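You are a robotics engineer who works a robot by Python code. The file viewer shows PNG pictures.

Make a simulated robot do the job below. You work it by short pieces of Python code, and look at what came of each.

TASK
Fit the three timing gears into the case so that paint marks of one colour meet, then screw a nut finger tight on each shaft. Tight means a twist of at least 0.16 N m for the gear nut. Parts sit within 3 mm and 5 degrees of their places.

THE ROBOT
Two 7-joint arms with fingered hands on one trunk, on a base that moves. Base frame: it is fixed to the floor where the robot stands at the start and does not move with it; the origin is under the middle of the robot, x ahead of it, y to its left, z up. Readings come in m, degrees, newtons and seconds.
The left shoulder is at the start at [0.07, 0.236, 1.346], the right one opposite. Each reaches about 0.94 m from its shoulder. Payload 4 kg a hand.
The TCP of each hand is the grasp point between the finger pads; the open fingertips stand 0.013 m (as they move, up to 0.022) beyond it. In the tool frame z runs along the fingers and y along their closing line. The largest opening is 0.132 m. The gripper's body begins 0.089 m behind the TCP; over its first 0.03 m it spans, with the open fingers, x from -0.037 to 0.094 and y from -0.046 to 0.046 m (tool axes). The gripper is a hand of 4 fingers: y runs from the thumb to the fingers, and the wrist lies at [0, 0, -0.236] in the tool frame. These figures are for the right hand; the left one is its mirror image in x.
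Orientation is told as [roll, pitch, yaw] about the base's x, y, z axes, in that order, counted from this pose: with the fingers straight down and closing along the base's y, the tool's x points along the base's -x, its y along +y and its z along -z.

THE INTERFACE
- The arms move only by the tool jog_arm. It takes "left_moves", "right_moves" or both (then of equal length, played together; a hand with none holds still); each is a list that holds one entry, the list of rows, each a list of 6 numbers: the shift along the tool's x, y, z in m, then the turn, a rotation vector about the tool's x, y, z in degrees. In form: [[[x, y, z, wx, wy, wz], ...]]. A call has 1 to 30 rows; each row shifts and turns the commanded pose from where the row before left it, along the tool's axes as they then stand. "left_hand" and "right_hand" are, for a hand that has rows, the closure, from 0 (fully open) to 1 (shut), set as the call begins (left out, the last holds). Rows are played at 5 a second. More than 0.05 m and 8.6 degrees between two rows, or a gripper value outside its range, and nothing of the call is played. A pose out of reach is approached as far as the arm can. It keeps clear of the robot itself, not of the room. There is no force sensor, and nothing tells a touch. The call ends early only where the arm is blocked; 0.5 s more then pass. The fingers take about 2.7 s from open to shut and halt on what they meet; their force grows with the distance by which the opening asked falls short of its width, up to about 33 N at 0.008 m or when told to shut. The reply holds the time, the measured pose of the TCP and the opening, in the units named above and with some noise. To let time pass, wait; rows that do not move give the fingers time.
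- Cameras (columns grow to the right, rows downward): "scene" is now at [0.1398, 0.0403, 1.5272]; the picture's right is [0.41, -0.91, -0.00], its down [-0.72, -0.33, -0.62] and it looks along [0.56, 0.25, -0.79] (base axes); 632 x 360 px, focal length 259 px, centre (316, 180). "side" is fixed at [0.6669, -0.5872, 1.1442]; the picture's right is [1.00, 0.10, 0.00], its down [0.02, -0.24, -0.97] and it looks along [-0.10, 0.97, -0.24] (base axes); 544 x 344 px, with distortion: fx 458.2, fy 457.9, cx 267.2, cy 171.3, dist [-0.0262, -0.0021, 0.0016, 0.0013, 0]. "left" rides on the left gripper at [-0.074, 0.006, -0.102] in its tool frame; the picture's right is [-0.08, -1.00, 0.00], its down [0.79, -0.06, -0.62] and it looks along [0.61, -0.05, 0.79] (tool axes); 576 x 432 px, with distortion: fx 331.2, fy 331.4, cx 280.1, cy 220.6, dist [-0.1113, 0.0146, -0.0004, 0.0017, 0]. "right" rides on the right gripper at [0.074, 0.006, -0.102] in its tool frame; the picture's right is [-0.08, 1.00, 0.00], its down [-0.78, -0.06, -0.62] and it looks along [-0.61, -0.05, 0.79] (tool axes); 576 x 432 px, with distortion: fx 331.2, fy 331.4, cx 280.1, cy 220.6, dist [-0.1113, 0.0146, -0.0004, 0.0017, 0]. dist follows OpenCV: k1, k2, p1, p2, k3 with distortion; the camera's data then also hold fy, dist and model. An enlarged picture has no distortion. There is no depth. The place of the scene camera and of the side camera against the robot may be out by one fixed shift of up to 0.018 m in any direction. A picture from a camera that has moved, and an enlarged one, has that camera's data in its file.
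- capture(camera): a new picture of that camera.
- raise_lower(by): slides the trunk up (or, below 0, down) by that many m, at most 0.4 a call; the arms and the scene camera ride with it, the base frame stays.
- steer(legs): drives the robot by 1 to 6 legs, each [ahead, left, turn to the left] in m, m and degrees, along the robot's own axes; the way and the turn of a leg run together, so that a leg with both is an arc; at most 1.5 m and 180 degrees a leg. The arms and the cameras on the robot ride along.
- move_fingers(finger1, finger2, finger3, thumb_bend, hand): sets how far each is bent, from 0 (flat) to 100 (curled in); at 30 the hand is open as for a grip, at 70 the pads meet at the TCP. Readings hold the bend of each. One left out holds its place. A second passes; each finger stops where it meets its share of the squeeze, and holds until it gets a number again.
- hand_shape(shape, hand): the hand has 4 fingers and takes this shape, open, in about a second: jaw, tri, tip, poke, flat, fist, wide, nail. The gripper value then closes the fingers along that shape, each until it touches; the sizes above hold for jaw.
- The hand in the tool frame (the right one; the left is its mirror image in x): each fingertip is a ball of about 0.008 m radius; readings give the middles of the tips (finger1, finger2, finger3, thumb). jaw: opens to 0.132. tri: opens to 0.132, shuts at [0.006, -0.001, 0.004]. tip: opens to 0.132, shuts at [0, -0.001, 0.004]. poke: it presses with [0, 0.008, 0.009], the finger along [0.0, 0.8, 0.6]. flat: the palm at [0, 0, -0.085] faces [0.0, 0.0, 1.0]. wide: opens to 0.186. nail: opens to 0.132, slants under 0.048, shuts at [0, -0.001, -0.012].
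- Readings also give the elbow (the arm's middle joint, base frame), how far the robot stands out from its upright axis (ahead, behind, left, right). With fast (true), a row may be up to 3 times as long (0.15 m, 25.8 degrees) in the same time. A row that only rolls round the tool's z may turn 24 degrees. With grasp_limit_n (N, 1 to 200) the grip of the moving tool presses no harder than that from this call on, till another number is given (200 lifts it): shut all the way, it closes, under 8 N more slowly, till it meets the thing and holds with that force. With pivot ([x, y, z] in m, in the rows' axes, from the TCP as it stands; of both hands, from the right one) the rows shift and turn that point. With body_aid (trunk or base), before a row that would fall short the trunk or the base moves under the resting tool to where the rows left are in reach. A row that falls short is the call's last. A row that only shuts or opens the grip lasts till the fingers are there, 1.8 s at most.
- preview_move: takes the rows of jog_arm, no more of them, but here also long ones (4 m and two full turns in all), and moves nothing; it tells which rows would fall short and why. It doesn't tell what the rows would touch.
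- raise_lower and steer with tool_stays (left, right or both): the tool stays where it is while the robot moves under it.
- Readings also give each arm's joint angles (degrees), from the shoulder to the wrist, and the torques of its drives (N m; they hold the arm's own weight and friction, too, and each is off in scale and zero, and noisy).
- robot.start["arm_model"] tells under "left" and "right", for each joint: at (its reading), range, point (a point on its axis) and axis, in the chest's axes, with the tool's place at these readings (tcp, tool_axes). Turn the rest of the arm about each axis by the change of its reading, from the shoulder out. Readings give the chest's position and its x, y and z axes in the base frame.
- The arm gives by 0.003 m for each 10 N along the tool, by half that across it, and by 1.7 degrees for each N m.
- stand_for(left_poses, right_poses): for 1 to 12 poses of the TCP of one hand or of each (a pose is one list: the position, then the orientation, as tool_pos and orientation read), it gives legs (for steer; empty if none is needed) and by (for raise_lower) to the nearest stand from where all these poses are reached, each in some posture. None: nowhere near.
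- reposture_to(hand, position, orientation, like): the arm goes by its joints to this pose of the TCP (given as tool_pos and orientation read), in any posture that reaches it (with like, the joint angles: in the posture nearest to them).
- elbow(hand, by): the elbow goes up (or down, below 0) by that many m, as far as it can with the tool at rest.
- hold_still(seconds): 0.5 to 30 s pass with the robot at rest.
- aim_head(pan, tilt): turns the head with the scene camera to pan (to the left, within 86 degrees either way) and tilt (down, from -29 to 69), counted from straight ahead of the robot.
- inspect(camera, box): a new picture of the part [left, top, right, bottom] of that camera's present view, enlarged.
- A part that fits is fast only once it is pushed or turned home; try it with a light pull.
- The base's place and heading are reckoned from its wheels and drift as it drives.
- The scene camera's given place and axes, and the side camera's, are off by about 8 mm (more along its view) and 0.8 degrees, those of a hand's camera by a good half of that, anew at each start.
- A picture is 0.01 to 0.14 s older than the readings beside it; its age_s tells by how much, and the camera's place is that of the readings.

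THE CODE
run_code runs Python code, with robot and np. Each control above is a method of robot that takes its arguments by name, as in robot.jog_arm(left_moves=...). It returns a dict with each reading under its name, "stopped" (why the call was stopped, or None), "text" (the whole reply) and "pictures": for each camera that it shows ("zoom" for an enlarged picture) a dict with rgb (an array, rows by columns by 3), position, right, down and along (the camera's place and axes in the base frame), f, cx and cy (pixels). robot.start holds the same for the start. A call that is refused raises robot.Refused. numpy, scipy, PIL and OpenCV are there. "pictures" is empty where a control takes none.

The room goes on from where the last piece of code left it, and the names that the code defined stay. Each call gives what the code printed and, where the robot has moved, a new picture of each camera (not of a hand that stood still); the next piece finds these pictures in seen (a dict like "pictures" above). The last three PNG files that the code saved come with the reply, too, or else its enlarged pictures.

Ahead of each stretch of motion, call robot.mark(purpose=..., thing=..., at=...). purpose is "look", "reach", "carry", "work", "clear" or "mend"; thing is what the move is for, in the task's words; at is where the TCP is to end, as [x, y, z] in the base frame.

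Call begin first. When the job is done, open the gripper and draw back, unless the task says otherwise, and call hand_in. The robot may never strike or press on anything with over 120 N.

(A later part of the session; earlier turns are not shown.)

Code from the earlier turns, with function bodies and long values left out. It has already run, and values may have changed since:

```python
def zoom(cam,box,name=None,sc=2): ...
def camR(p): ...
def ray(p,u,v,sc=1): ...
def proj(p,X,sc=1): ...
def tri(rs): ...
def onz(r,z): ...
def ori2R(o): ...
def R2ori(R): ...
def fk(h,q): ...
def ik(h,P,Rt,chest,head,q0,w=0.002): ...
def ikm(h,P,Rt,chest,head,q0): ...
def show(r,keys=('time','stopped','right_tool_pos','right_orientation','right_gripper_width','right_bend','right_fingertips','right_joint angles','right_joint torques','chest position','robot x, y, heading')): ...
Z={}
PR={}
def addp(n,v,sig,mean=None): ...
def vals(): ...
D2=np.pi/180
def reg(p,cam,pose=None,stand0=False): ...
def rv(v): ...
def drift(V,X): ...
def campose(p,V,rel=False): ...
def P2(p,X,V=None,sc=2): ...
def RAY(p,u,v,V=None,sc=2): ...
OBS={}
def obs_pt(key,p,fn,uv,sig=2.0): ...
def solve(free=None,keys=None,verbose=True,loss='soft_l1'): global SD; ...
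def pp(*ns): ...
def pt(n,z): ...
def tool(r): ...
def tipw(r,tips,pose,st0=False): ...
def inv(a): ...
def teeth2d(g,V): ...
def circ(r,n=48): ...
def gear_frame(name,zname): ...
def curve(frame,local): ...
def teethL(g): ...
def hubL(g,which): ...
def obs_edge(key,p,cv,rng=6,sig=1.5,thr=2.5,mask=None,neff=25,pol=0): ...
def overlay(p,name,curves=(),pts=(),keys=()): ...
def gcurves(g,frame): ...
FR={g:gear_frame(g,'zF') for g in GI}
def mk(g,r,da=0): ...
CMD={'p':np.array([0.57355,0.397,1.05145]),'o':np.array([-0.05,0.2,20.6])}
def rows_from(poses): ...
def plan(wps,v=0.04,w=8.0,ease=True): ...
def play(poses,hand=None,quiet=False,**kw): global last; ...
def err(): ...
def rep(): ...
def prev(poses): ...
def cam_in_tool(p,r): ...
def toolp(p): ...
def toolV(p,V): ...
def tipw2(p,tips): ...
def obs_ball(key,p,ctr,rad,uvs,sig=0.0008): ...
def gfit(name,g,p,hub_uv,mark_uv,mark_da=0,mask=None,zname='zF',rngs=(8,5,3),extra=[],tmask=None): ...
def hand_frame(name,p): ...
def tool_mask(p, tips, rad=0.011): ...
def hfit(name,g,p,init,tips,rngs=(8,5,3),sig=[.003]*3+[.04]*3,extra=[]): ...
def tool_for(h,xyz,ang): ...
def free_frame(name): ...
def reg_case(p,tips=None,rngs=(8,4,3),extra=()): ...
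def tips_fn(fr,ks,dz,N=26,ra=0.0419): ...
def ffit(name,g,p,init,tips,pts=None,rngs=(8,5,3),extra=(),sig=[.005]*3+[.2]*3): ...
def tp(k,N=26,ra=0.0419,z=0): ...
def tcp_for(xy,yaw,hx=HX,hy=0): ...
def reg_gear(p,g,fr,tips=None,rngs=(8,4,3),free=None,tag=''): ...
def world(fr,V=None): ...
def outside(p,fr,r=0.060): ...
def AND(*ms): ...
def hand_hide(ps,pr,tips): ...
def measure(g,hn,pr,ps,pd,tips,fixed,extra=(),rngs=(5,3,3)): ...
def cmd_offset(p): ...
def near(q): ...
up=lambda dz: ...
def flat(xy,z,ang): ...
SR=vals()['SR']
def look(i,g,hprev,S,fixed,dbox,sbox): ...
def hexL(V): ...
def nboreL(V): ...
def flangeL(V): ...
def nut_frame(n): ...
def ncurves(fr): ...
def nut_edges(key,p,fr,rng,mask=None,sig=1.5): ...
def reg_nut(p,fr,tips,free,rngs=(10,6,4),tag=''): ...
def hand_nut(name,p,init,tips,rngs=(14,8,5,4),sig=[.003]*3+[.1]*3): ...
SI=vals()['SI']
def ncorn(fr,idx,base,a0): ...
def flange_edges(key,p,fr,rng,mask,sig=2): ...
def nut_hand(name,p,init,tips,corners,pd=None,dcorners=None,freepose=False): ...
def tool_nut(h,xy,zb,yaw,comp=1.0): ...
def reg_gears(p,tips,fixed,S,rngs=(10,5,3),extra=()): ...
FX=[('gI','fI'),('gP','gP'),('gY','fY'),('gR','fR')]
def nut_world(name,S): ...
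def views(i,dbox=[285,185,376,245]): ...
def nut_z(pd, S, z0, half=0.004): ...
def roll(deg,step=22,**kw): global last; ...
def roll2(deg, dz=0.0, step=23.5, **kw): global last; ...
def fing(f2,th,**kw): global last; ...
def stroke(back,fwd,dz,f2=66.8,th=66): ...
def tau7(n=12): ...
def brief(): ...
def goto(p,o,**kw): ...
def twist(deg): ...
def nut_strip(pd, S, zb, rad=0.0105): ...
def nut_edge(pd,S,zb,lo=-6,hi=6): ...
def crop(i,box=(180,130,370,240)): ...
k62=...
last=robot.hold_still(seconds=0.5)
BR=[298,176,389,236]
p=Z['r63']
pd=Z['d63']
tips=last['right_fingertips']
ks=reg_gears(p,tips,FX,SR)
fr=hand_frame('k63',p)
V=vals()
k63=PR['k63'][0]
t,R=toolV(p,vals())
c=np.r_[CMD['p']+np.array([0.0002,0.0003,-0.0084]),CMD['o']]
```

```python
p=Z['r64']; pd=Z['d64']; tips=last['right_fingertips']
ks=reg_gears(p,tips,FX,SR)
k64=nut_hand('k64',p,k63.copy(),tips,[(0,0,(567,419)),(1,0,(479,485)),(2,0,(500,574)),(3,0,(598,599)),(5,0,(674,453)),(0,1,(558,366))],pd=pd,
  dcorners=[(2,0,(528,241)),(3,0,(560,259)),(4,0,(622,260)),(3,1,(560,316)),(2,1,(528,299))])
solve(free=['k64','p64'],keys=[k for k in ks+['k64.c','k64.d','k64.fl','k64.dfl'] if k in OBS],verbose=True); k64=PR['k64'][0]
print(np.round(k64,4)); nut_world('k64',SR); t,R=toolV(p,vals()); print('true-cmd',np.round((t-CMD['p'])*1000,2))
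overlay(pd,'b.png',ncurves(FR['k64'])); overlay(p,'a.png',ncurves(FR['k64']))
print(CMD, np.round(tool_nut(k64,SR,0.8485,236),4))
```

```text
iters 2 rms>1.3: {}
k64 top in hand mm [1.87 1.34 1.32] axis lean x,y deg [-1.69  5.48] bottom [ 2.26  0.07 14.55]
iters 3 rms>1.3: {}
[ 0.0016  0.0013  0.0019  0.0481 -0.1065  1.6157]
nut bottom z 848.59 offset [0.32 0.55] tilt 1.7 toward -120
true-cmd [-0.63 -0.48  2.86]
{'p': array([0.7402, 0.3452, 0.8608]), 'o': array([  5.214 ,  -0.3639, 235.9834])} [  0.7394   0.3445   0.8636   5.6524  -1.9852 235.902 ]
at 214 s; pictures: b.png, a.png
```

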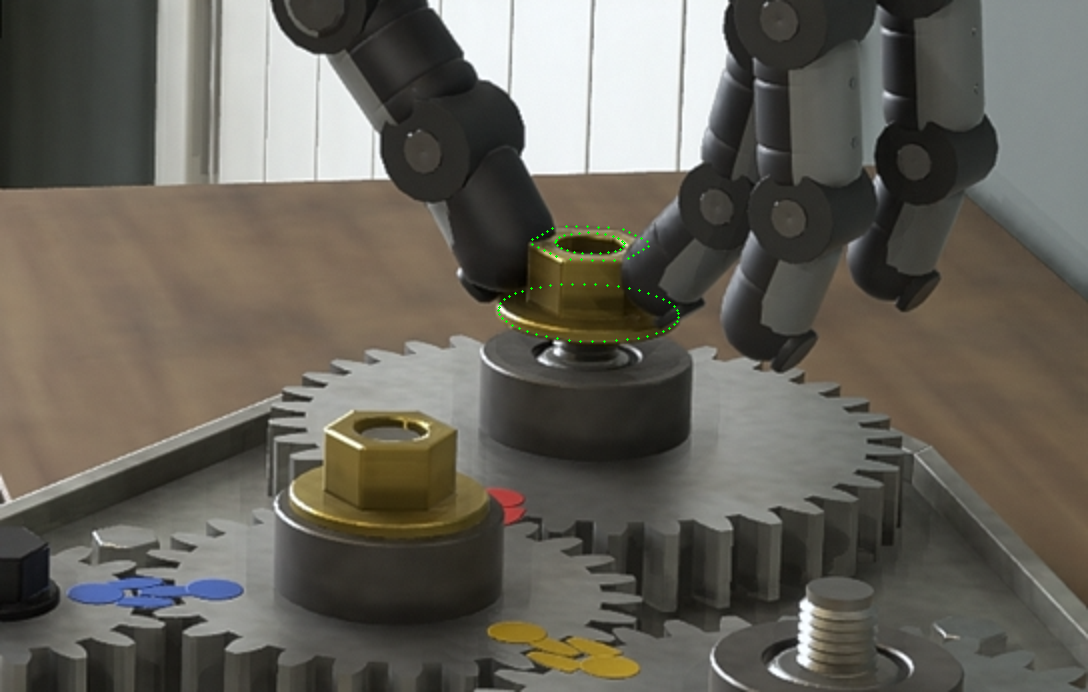

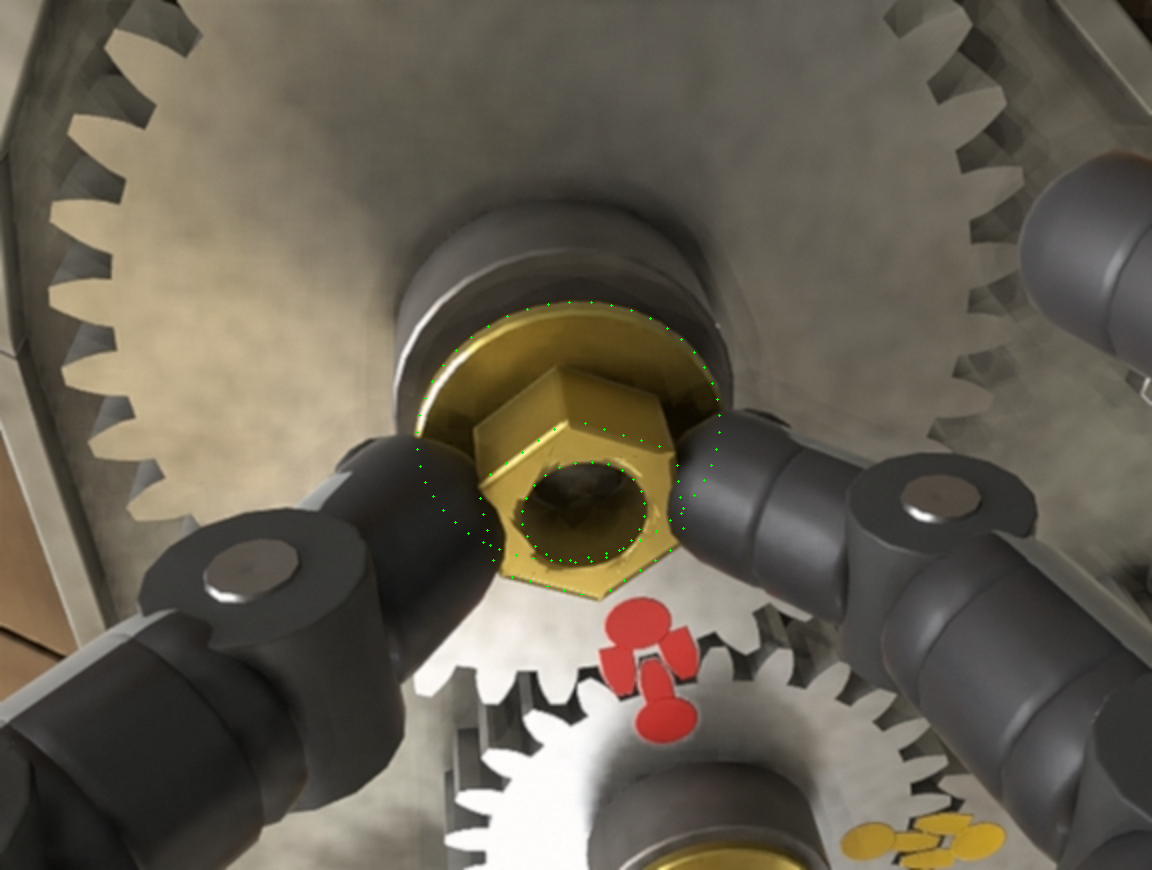

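```python
def start_thread(S,zend,offN=(0.0003,0.0002),n=16):
    p0=CMD['p'].copy(); o0=CMD['o'].copy(); C=np.array(S)+offN; d0=p0[:2]-C; P=[]
    for i in range(1,n+1):
        ang=8.0*i; f=1-np.clip((i-3)/(n-3),0,1); c,s=np.cos(-ang*D2),np.sin(-ang*D2)
        d=np.array([c*d0[0]-s*d0[1],s*d0[0]+c*d0[1]])*f
        P.append(np.r_[C+d,p0[2]+(zend-p0[2])*min(1,i/5),o0[0]*f,o0[1]*f,o0[2]-ang])
    return P
robot.mark(purpose='work',thing='second gear nut',at=[SR[0],SR[1],0.8595])
P=start_thread(SR,0.8596); play(P)
views(65,BR); z65=nut_z(Z['d65'],SR,0.8478); print('nut z',z65)
```

```text
t 217.8 pos [0.7421, 0.3453, 0.8609] [0.2, 0.2, 108.1] err mm [0.3 0.2 1.3] [0.2  0.2  0.12] w 0.0562
  tips [[0.0233, 0.0496, 0.0051], [0.0004, 0.0153, 0.0052], [-0.023, 0.0503, 0.0052], [0.0003, -0.018, 0.0038]] bend [45.0, 65.0, 45.0, 66.0]
  q [74.9, 23.2, -96.7, 78.7, -74.9, -11.1, -32.6] tau [19.37, 2.87, 6.84, 1.28, -0.24, -0.12, -0.1] chest z 1.3437
nut z 0.8473999999999996
at 218 s; pictures: scene, right, side, a.png, b.png
```

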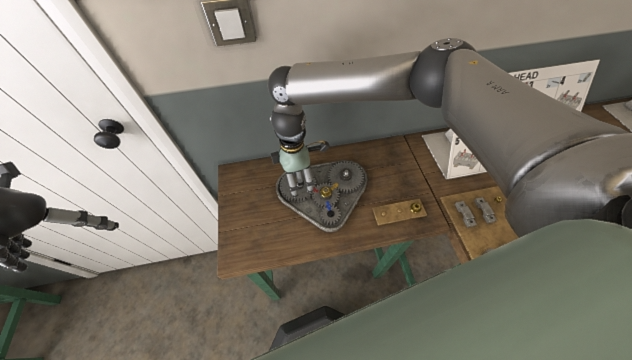

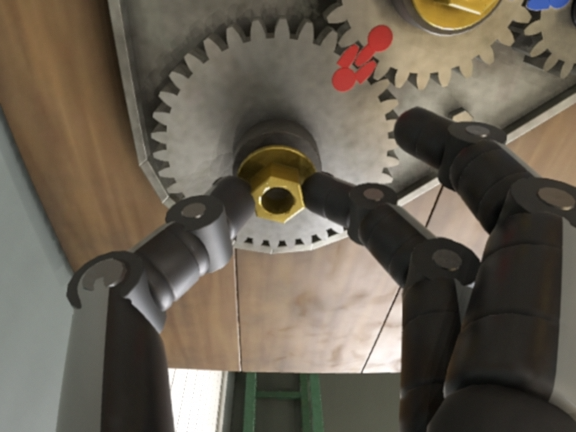

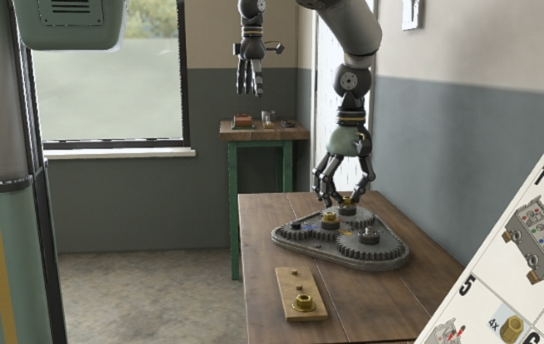

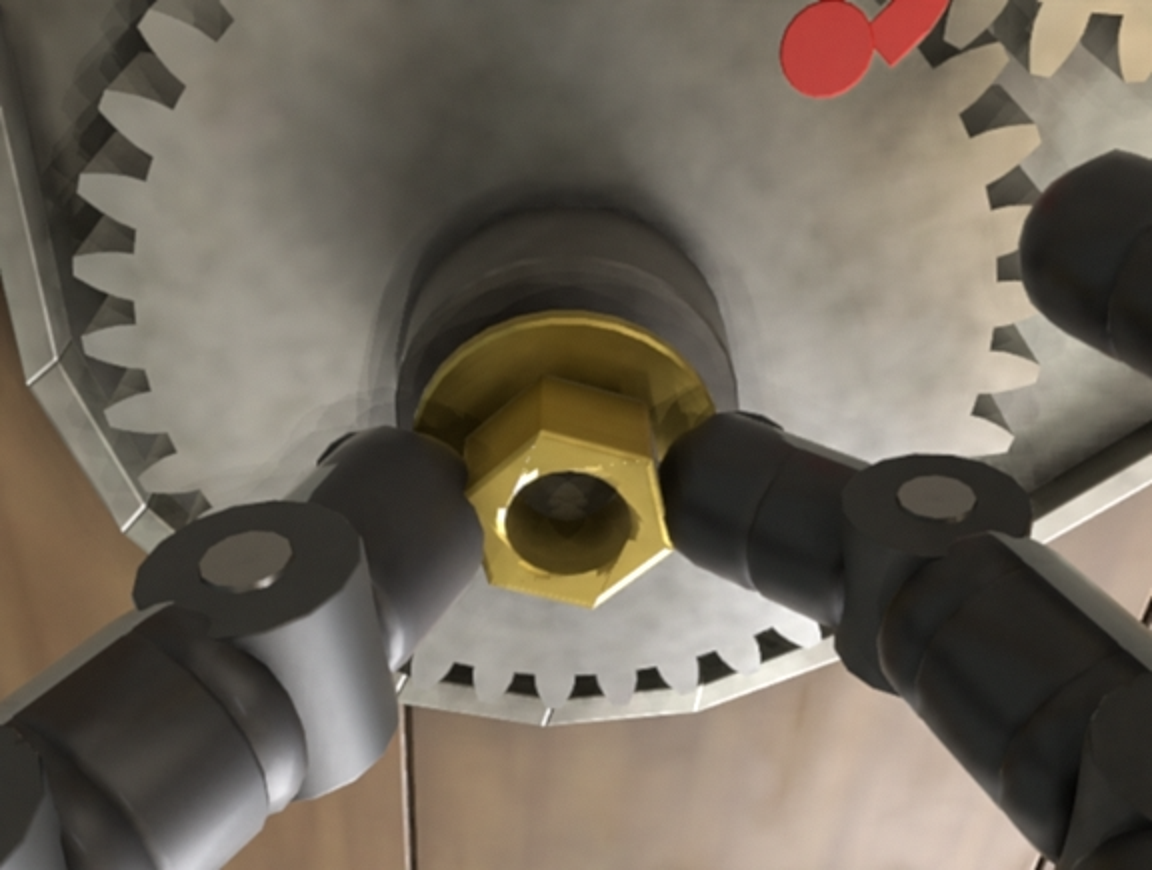

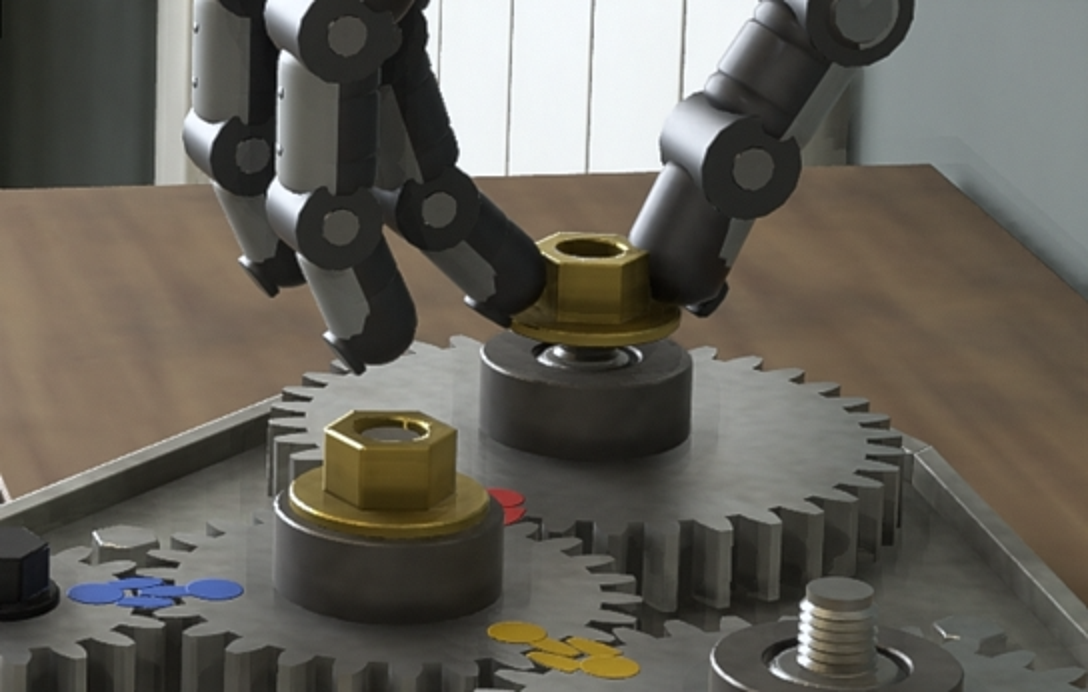

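```python
roll2(182,dz=0.0003); rep(); views(66,BR); z=nut_z(Z['d66'],SR,0.8465); print('nut z',z); zs=[z]
if 0.8460<z<0.8470:
    for i,dz in zip((67,68,69),(0.0016,0.0015,0.0014)):
        stroke(310,310,dz); views(i,BR); z=nut_z(Z[f'd{i}'],SR,zs[-1]-0.00146,0.003); zs.append(z); print('nut z',z,CMD)
        if not(0.0009<zs[-2]-z<0.002) or last['stopped']: break
```

```text
t 220.2 pos [0.7415, 0.3453, 0.8612] [0.4, -0.1, -74.0] err mm [-0.3  0.2  1.9] [ 0.4  -0.1   0.02] w 0.0558
  tips [[0.0233, 0.0496, 0.0051], [0.0001, 0.0178, 0.0059], [-0.023, 0.0503, 0.0052], [0.0007, -0.0161, 0.0036]] bend [45.0, 65.0, 45.0, 64.0]
  q [73.7, 23.6, -94.9, 79.1, -75.5, -12.9, 149.1] tau [19.53, 1.72, 7.97, 1.82, -0.27, 0.23, -0.12] chest z 1.3439
nut z 0.8465999999999996
t 229.2 pos [0.7428, 0.3447, 0.8592] [0.3, -0.2, -74.0] err mm [ 1.  -0.4  1.5] [ 0.3  -0.2   0.02] w 0.0555
  tips [[0.0233, 0.0496, 0.0051], [0.0001, 0.0171, 0.0063], [-0.023, 0.0503, 0.0052], [0.0005, -0.0175, 0.0049]] bend [45.0, 64.0, 45.0, 67.0]
  q [74.6, 23.3, -96.6, 78.9, -74.5, -11.9, 149.5] tau [19.14, 1.98, 7.39, 1.53, 0.04, 0.02, -0.05] chest z 1.3471
nut z 0.8451899999999992 {'p': array([0.7418, 0.3451, 0.8577]), 'o': array([  0.    ,   0.    , -74.0166])}
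t 238.2 pos [0.7414, 0.3464, 0.8587] [0.4, 0.1, -74.3] err mm [-0.4  1.3  2.5] [ 0.4   0.1  -0.28] w 0.0561
  tips [[0.0233, 0.0496, 0.0051], [-0.0001, 0.0164, 0.0061], [-0.023, 0.0503, 0.0052], [0.0, -0.0178, 0.0045]] bend [45.0, 65.0, 45.0, 66.0]
  q [74.6, 23.4, -97.1, 78.9, -73.8, -11.7, 149.7] tau [18.56, 2.74, 6.91, 1.61, -0.74, 0.21, -0.14] chest z 1.3459
nut z 0.8436299999999989 {'p': array([0.7418, 0.3451, 0.8562]), 'o': array([  0.    ,   0.    , -74.0166])}
t 247.6 pos [0.7411, 0.3446, 0.8575] [0.0, -0.1, -74.2] err mm [-0.7 -0.5  2.7] [ 0.   -0.1  -0.18] w 0.0547
  tips [[0.0233, 0.0496, 0.0051], [0.0004, 0.0188, 0.0062], [-0.023, 0.0503, 0.0052], [0.0002, -0.0158, 0.0041]] bend [45.0, 64.0, 45.0, 66.0]
  q [74.6, 23.2, -97.2, 78.6, -74.0, -11.5, 149.6] tau [20.31, 2.21, 8.01, 1.23, 0.28, -0.06, -0.1] chest z 1.3473
nut z 0.8422199999999985 {'p': array([0.7418, 0.3451, 0.8548]), 'o': array([  0.    ,   0.    , -74.0166])}
at 248 s; pictures: scene, right, side, a.png, b.png
```

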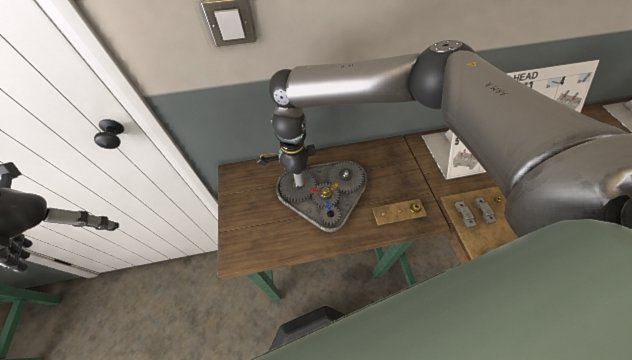

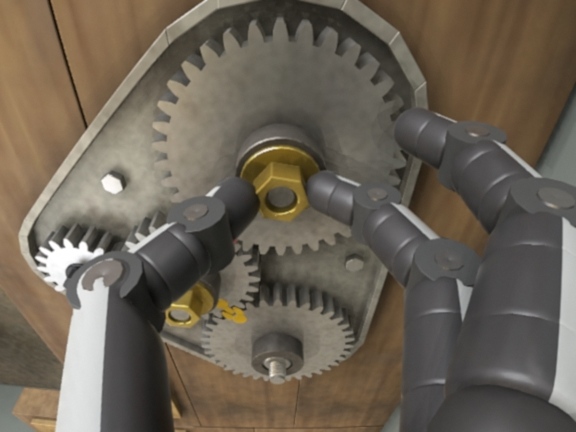

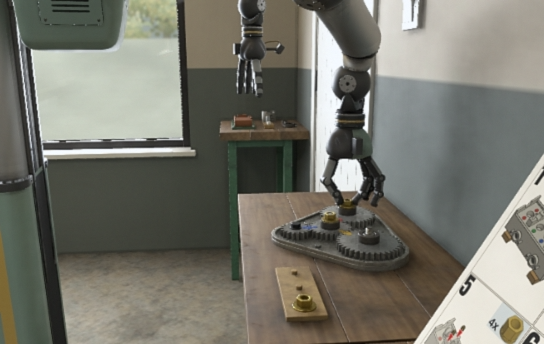

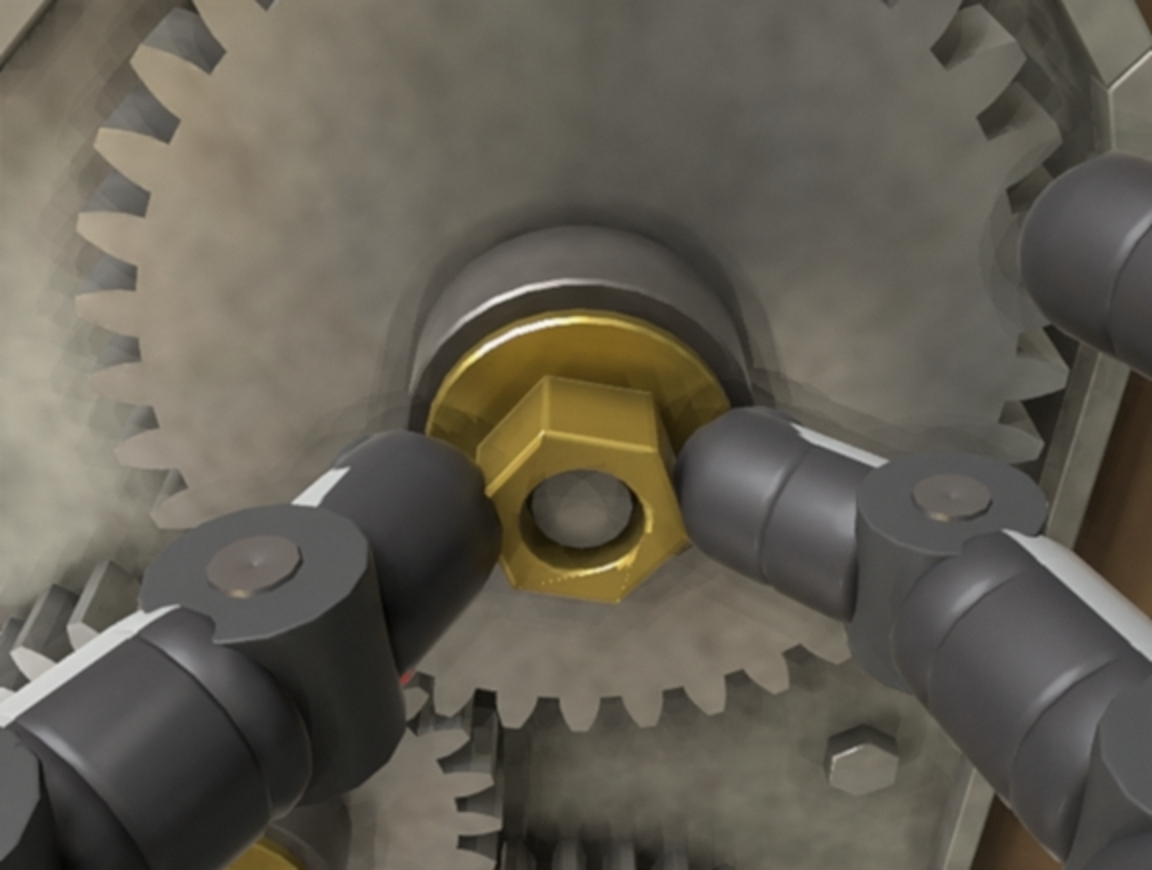

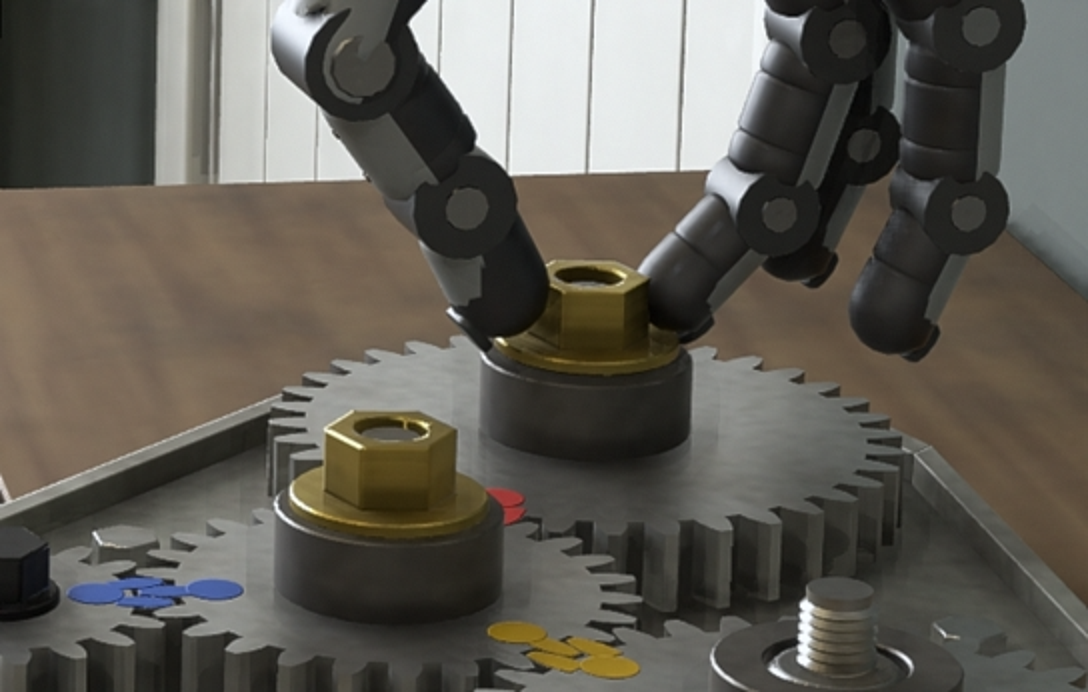

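```python
stroke(316,194,0.0009); views(70,BR); print('nut z',nut_z(Z['d70'],SR,0.8413,0.002),CMD)
print(np.round(nut_edge(Z['d70'],SR,0.8413,-6,6),2))
fing(60.5,60.5)
play(plan([[0.7417,0.3450,0.8580,2.0,0,62.0]],v=0.04,w=8.0,ease=False),quiet=True,grasp_limit_n=30); brief()
last=robot.hand_shape(shape='tip',hand='right'); rep()
views(71,BR); print('nut z',nut_z(Z['d71'],SR,0.8413,0.002),np.round(nut_edge(Z['d71'],SR,0.8413,-6,6),2))
```

```text
t 255.6 pos [0.7425, 0.3442, 0.8561] [0.1, 0.1, 48.3] err mm [ 0.7 -0.9  2.2] [0.1  0.1  0.32] w 0.0551
  tips [[0.0233, 0.0496, 0.0051], [-0.0003, 0.0174, 0.0062], [-0.023, 0.0503, 0.0052], [-0.0002, -0.0167, 0.0025]] bend [45.0, 64.0, 45.0, 65.0]
  q [75.5, 23.3, -98.2, 79.1, -73.6, -10.5, 27.6] tau [21.17, 1.54, 8.26, 2.14, -0.15, 0.6, -0.16] chest z 1.3424
nut z 0.8411499999999998 {'p': array([0.7418, 0.3451, 0.8539]), 'o': array([ 0.    ,  0.    , 47.9834])}
[  4.48 -70.57]
yaw 62 tau7 -0.14 tau5,6 [-0.01, 0.32] err [-1.1 -0.1  2.5] dyaw 0.3 f2 [-0.0004, 0.0244, 0.0052] th [-0.0003, -0.0278, 0.0039] q7 13.1
t 258.2 pos [0.7407, 0.3447, 0.8605] [2.2, 0.2, 62.0] err mm [-1.  -0.3  2.5] [0.2 0.2 0. ] w 0.1313
  tips [[0.0226, 0.0998, -0.0097], [-0.0006, 0.072, 0.0058], [-0.0231, 0.1003, -0.0102], [0.0, -0.0731, 0.005]] bend [3.0, 31.0, 3.0, 31.0]
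  q [76.8, 23.7, -99.5, 78.8, -72.5, -7.1, 13.2] tau [21.72, 1.94, 8.61, 1.35, -0.12, 0.26, -0.13] chest z 1.3425
nut z 0.8411499999999998 [  -5.98 -127.7 ]
at 258 s; pictures: scene, right, side, a.png, b.png
```

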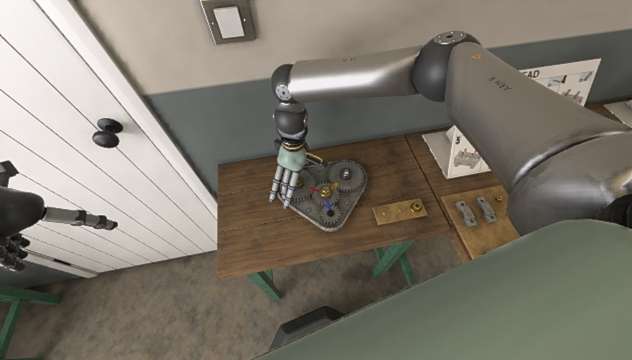

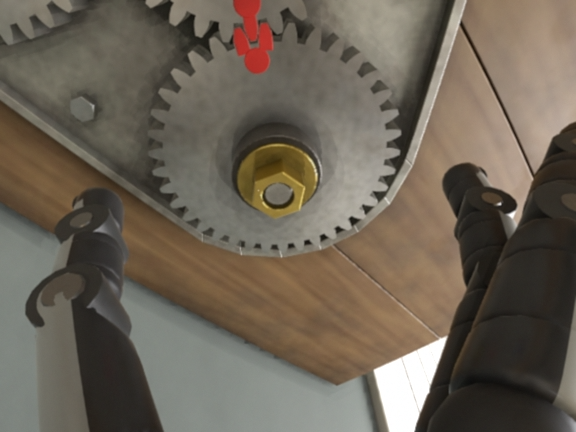

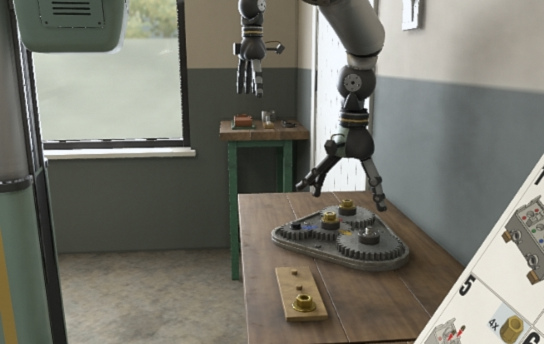

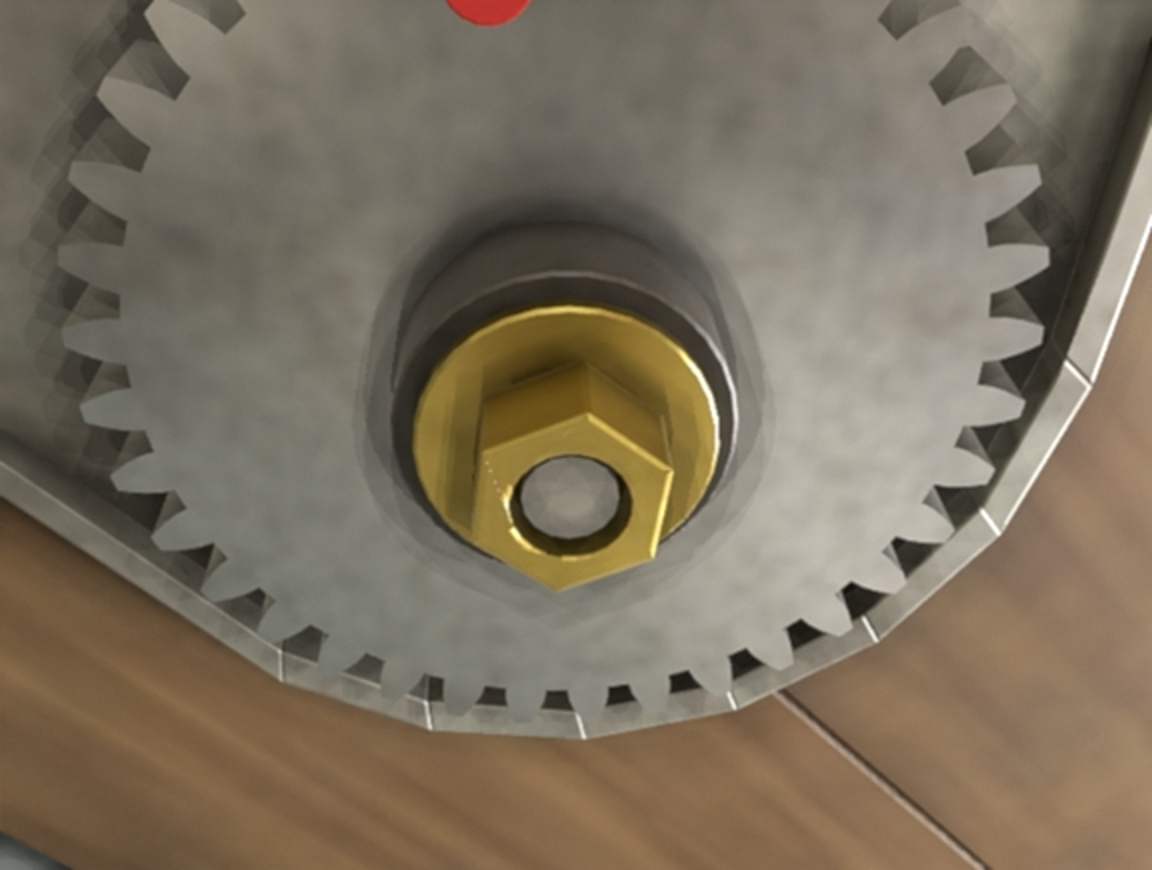

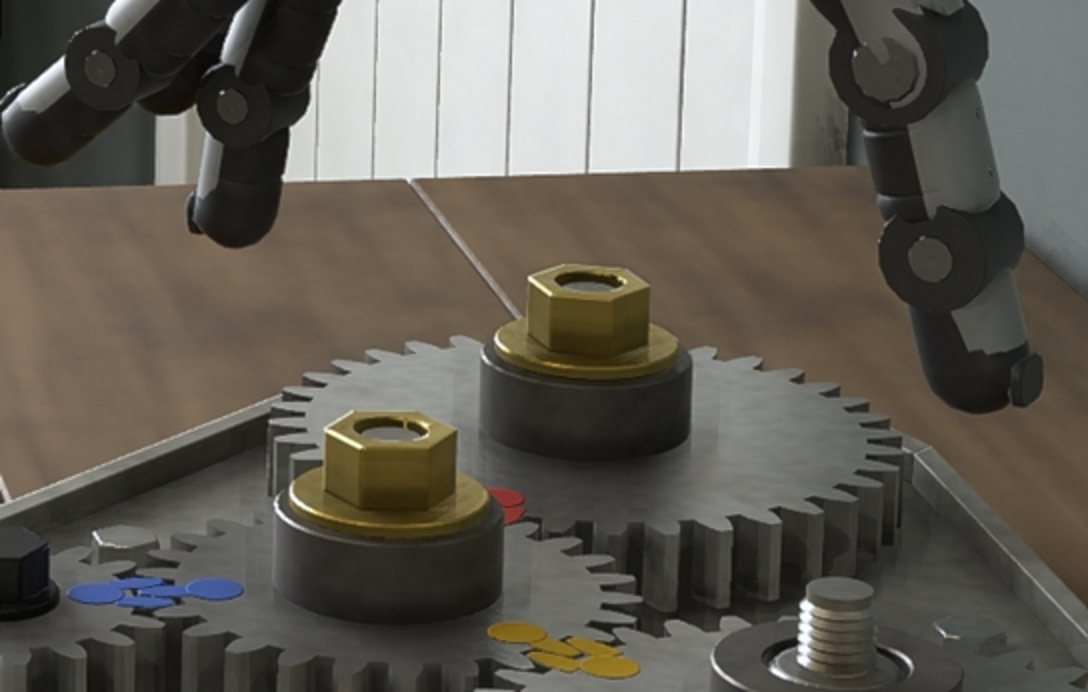

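```python
P=[np.r_[0.7419,0.3451,0.8577,2,0,56.],np.r_[0.7420,0.3451,0.8575,2,0,50.]]
P=P+[P[-1]]*11
play(P,hand=0.95); views(72,BR); crop(72,(200,90,390,200))
```

```text
t 261.3 pos [0.7401, 0.3484, 0.8628] [2.1, -0.3, 50.3] err mm [-1.9  3.3  5.3] [ 0.1 -0.3  0.3] w 0.0138
  tips [[0.0233, 0.0928, -0.0036], [0.0004, 0.0063, 0.0035], [-0.0237, 0.0918, -0.0044], [-0.0002, -0.012, -0.0003]] bend [11.0, 71.0, 11.0, 65.0]
  q [75.5, 24.1, -97.0, 79.1, -73.4, -8.7, 24.5] tau [18.33, 5.67, 4.93, -0.88, -1.22, -1.06, -0.1] chest z 1.3417
at 261 s; pictures: scene, right, side, a.png, b.png
```

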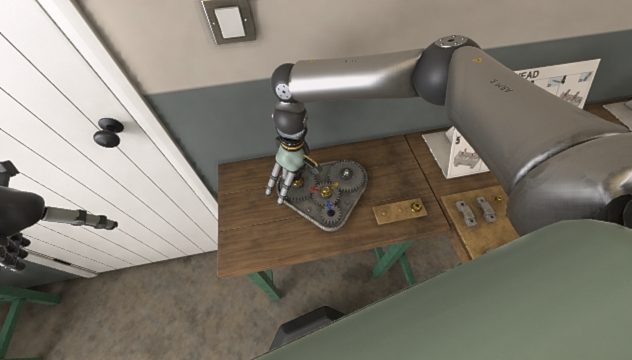

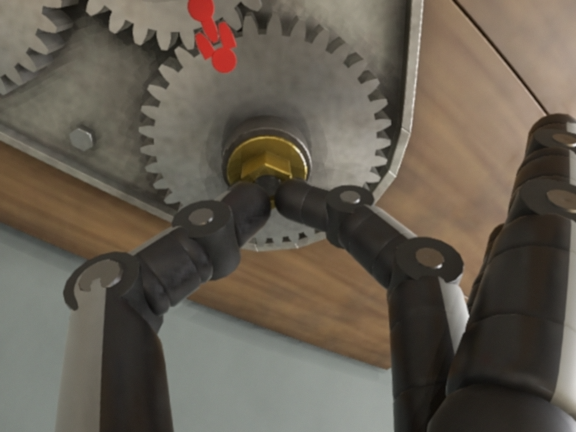

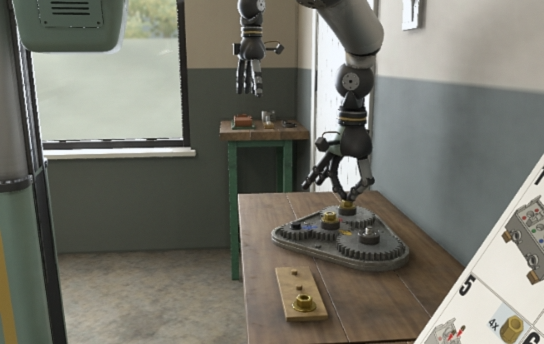

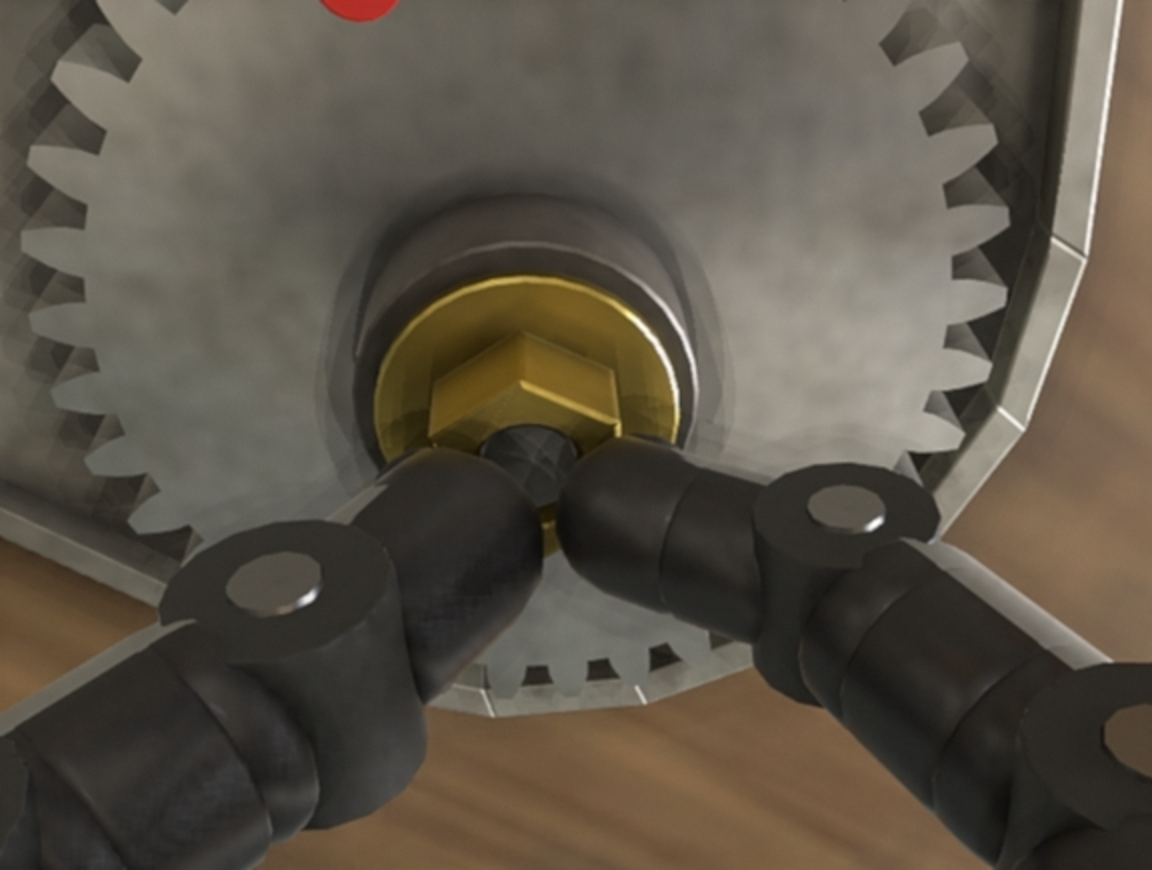

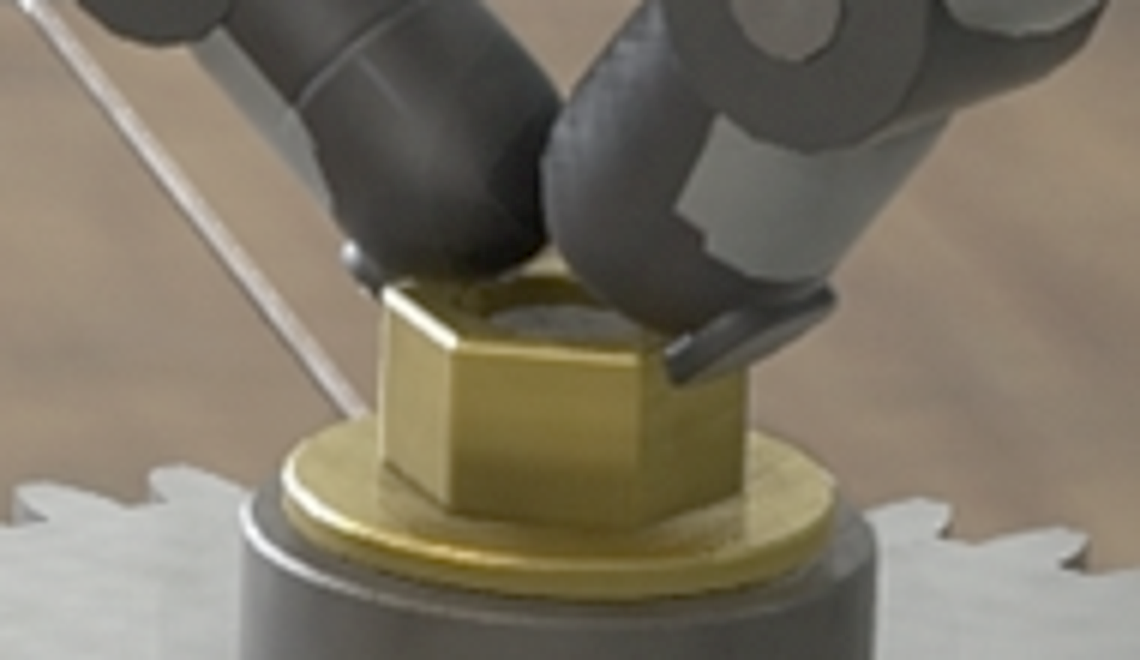

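```python
def tighten(first,maxdeg=110):
    tot=0; d=first; T=[]
    while tot<maxdeg:
        twist(d); tot+=d; brief(); t=last['right_joint torques'][6]+0.125; T.append(t); e,_=err(); w=last['right_gripper_width']; print('   twist %.2f w %.4f'%(t,w))
        if t>0.275 or last['stopped'] or e[2]>8.5 or not(0.010<w<0.0165) or (len(T)>2 and t<max(T)-0.1): break
        d=float(np.clip((0.30-t)/0.0125,4,20))
tighten(24)
views(73,BR); crop(73,(200,90,390,200)); print('nut z',nut_z(Z['d73'],SR,0.8411,0.002),np.round(nut_edge(Z['d73'],SR,0.8411,-6,6),2))
```

```text
yaw 26 tau7 -0.07 tau5,6 [-2.01, -0.38] err [0.4 4.3 5.8] dyaw 0.2 f2 [0.0004, 0.0063, 0.0035] th [-0.0002, -0.012, -0.0003] q7 48.1
   twist 0.05 w 0.0125
yaw 6 tau7 -0.11 tau5,6 [-1.87, -0.27] err [1.3 4.1 7. ] dyaw 0.1 f2 [0.0004, 0.0063, 0.0035] th [-0.0002, -0.012, -0.0003] q7 68.4
   twist 0.01 w 0.0126
yaw -14 tau7 -0.04 tau5,6 [-1.76, 0.77] err [2.8 3.  5.9] dyaw 0.6 f2 [0.0004, 0.0063, 0.0035] th [-0.0002, -0.012, -0.0003] q7 89.0
   twist 0.08 w 0.0125
yaw -31 tau7 -0.06 tau5,6 [-1.22, 0.98] err [2.5 2.6 6.1] dyaw 0.3 f2 [0.0004, 0.0063, 0.0035] th [-0.0002, -0.012, -0.0003] q7 107.0
   twist 0.07 w 0.0125
yaw -50 tau7 0.16 tau5,6 [-1.33, 1.84] err [3.1 0.9 4.7] dyaw 0.5 f2 [0.0, 0.0068, 0.0033] th [-0.0002, -0.012, -0.0003] q7 125.6
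   twist 0.29 w 0.0122
nut z 0.8409999999999997 [  -2.78 -109.35]
at 266 s; pictures: scene, right, side, a.png, b.png
```

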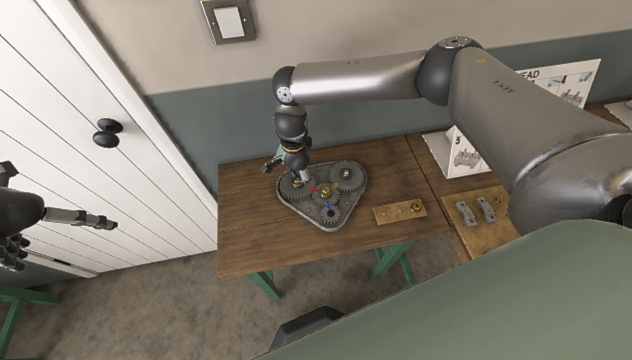

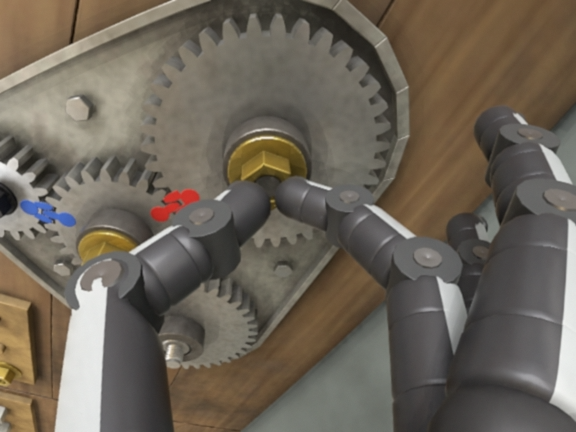

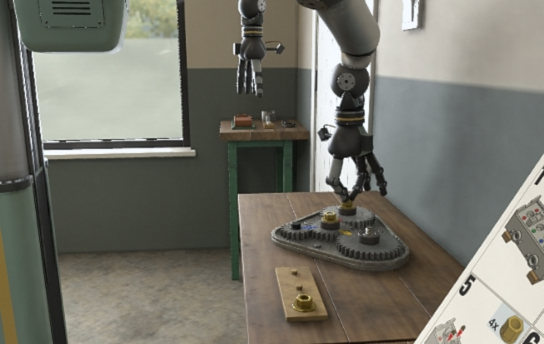

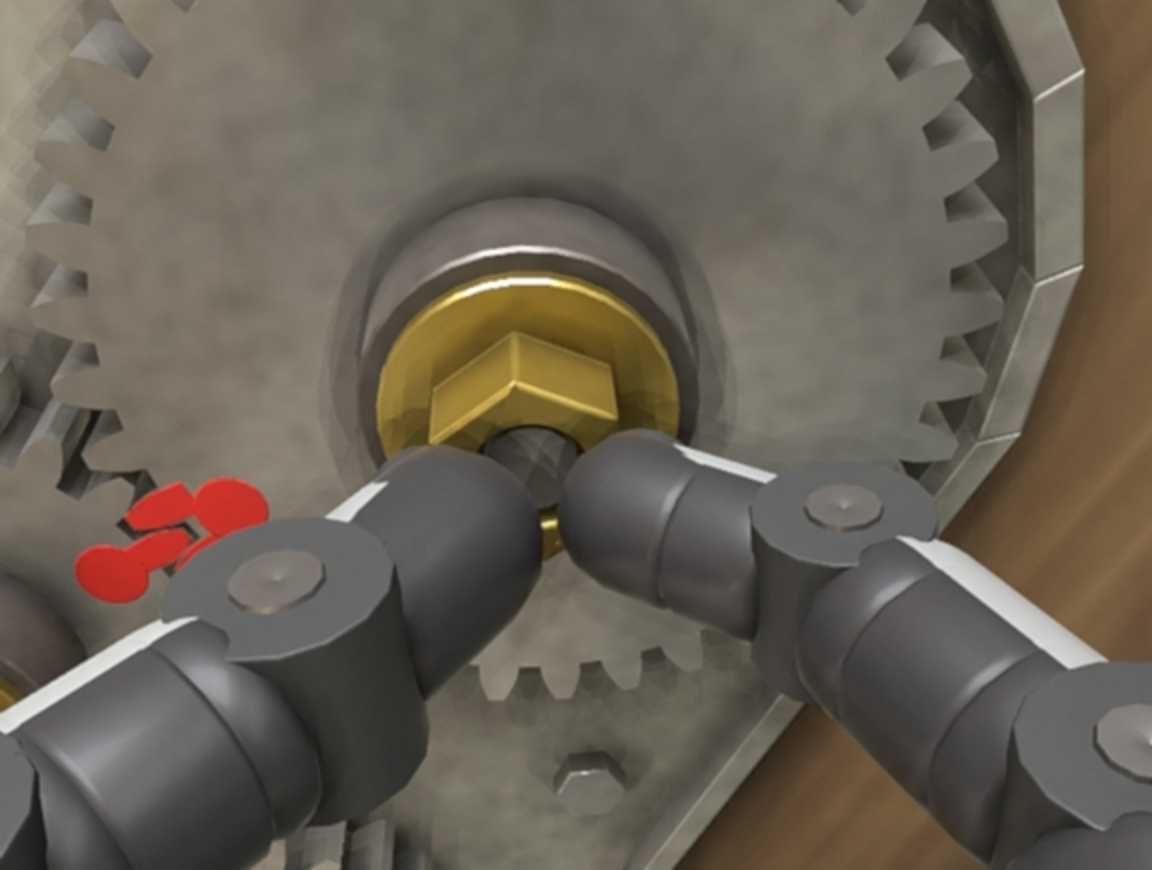

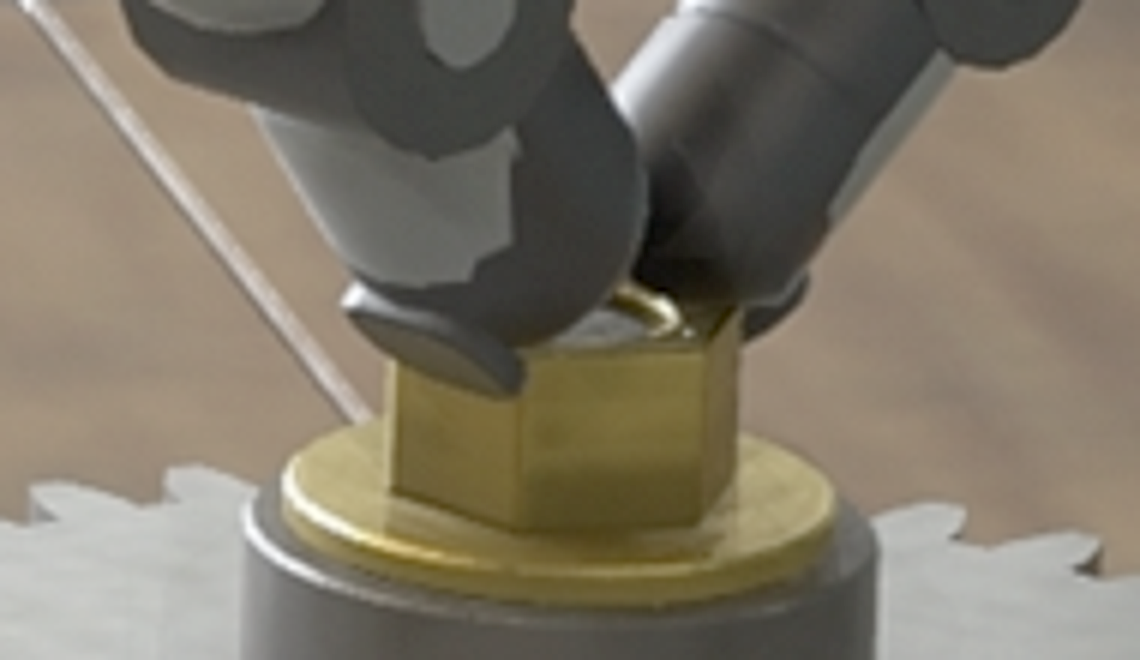

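```python
twist(4); brief(); print('twist %.2f'%(last['right_joint torques'][6]+0.125),last['right_gripper_width'])
views(74,BR); print('nut z',nut_z(Z['d74'],SR,0.8411,0.002),np.round(nut_edge(Z['d74'],SR,0.8411,-6,0),2))
```

```text
yaw -54 tau7 0.16 tau5,6 [-0.8, 1.45] err [2.8 0.8 5. ] dyaw 0.9 f2 [0.0001, 0.0077, 0.0041] th [-0.0002, -0.012, -0.0003] q7 128.9
twist 0.29 0.0121
nut z 0.8409999999999997 [  -2.98 -110.43]
at 267 s; pictures: scene, right, side, a.png, b.png
```

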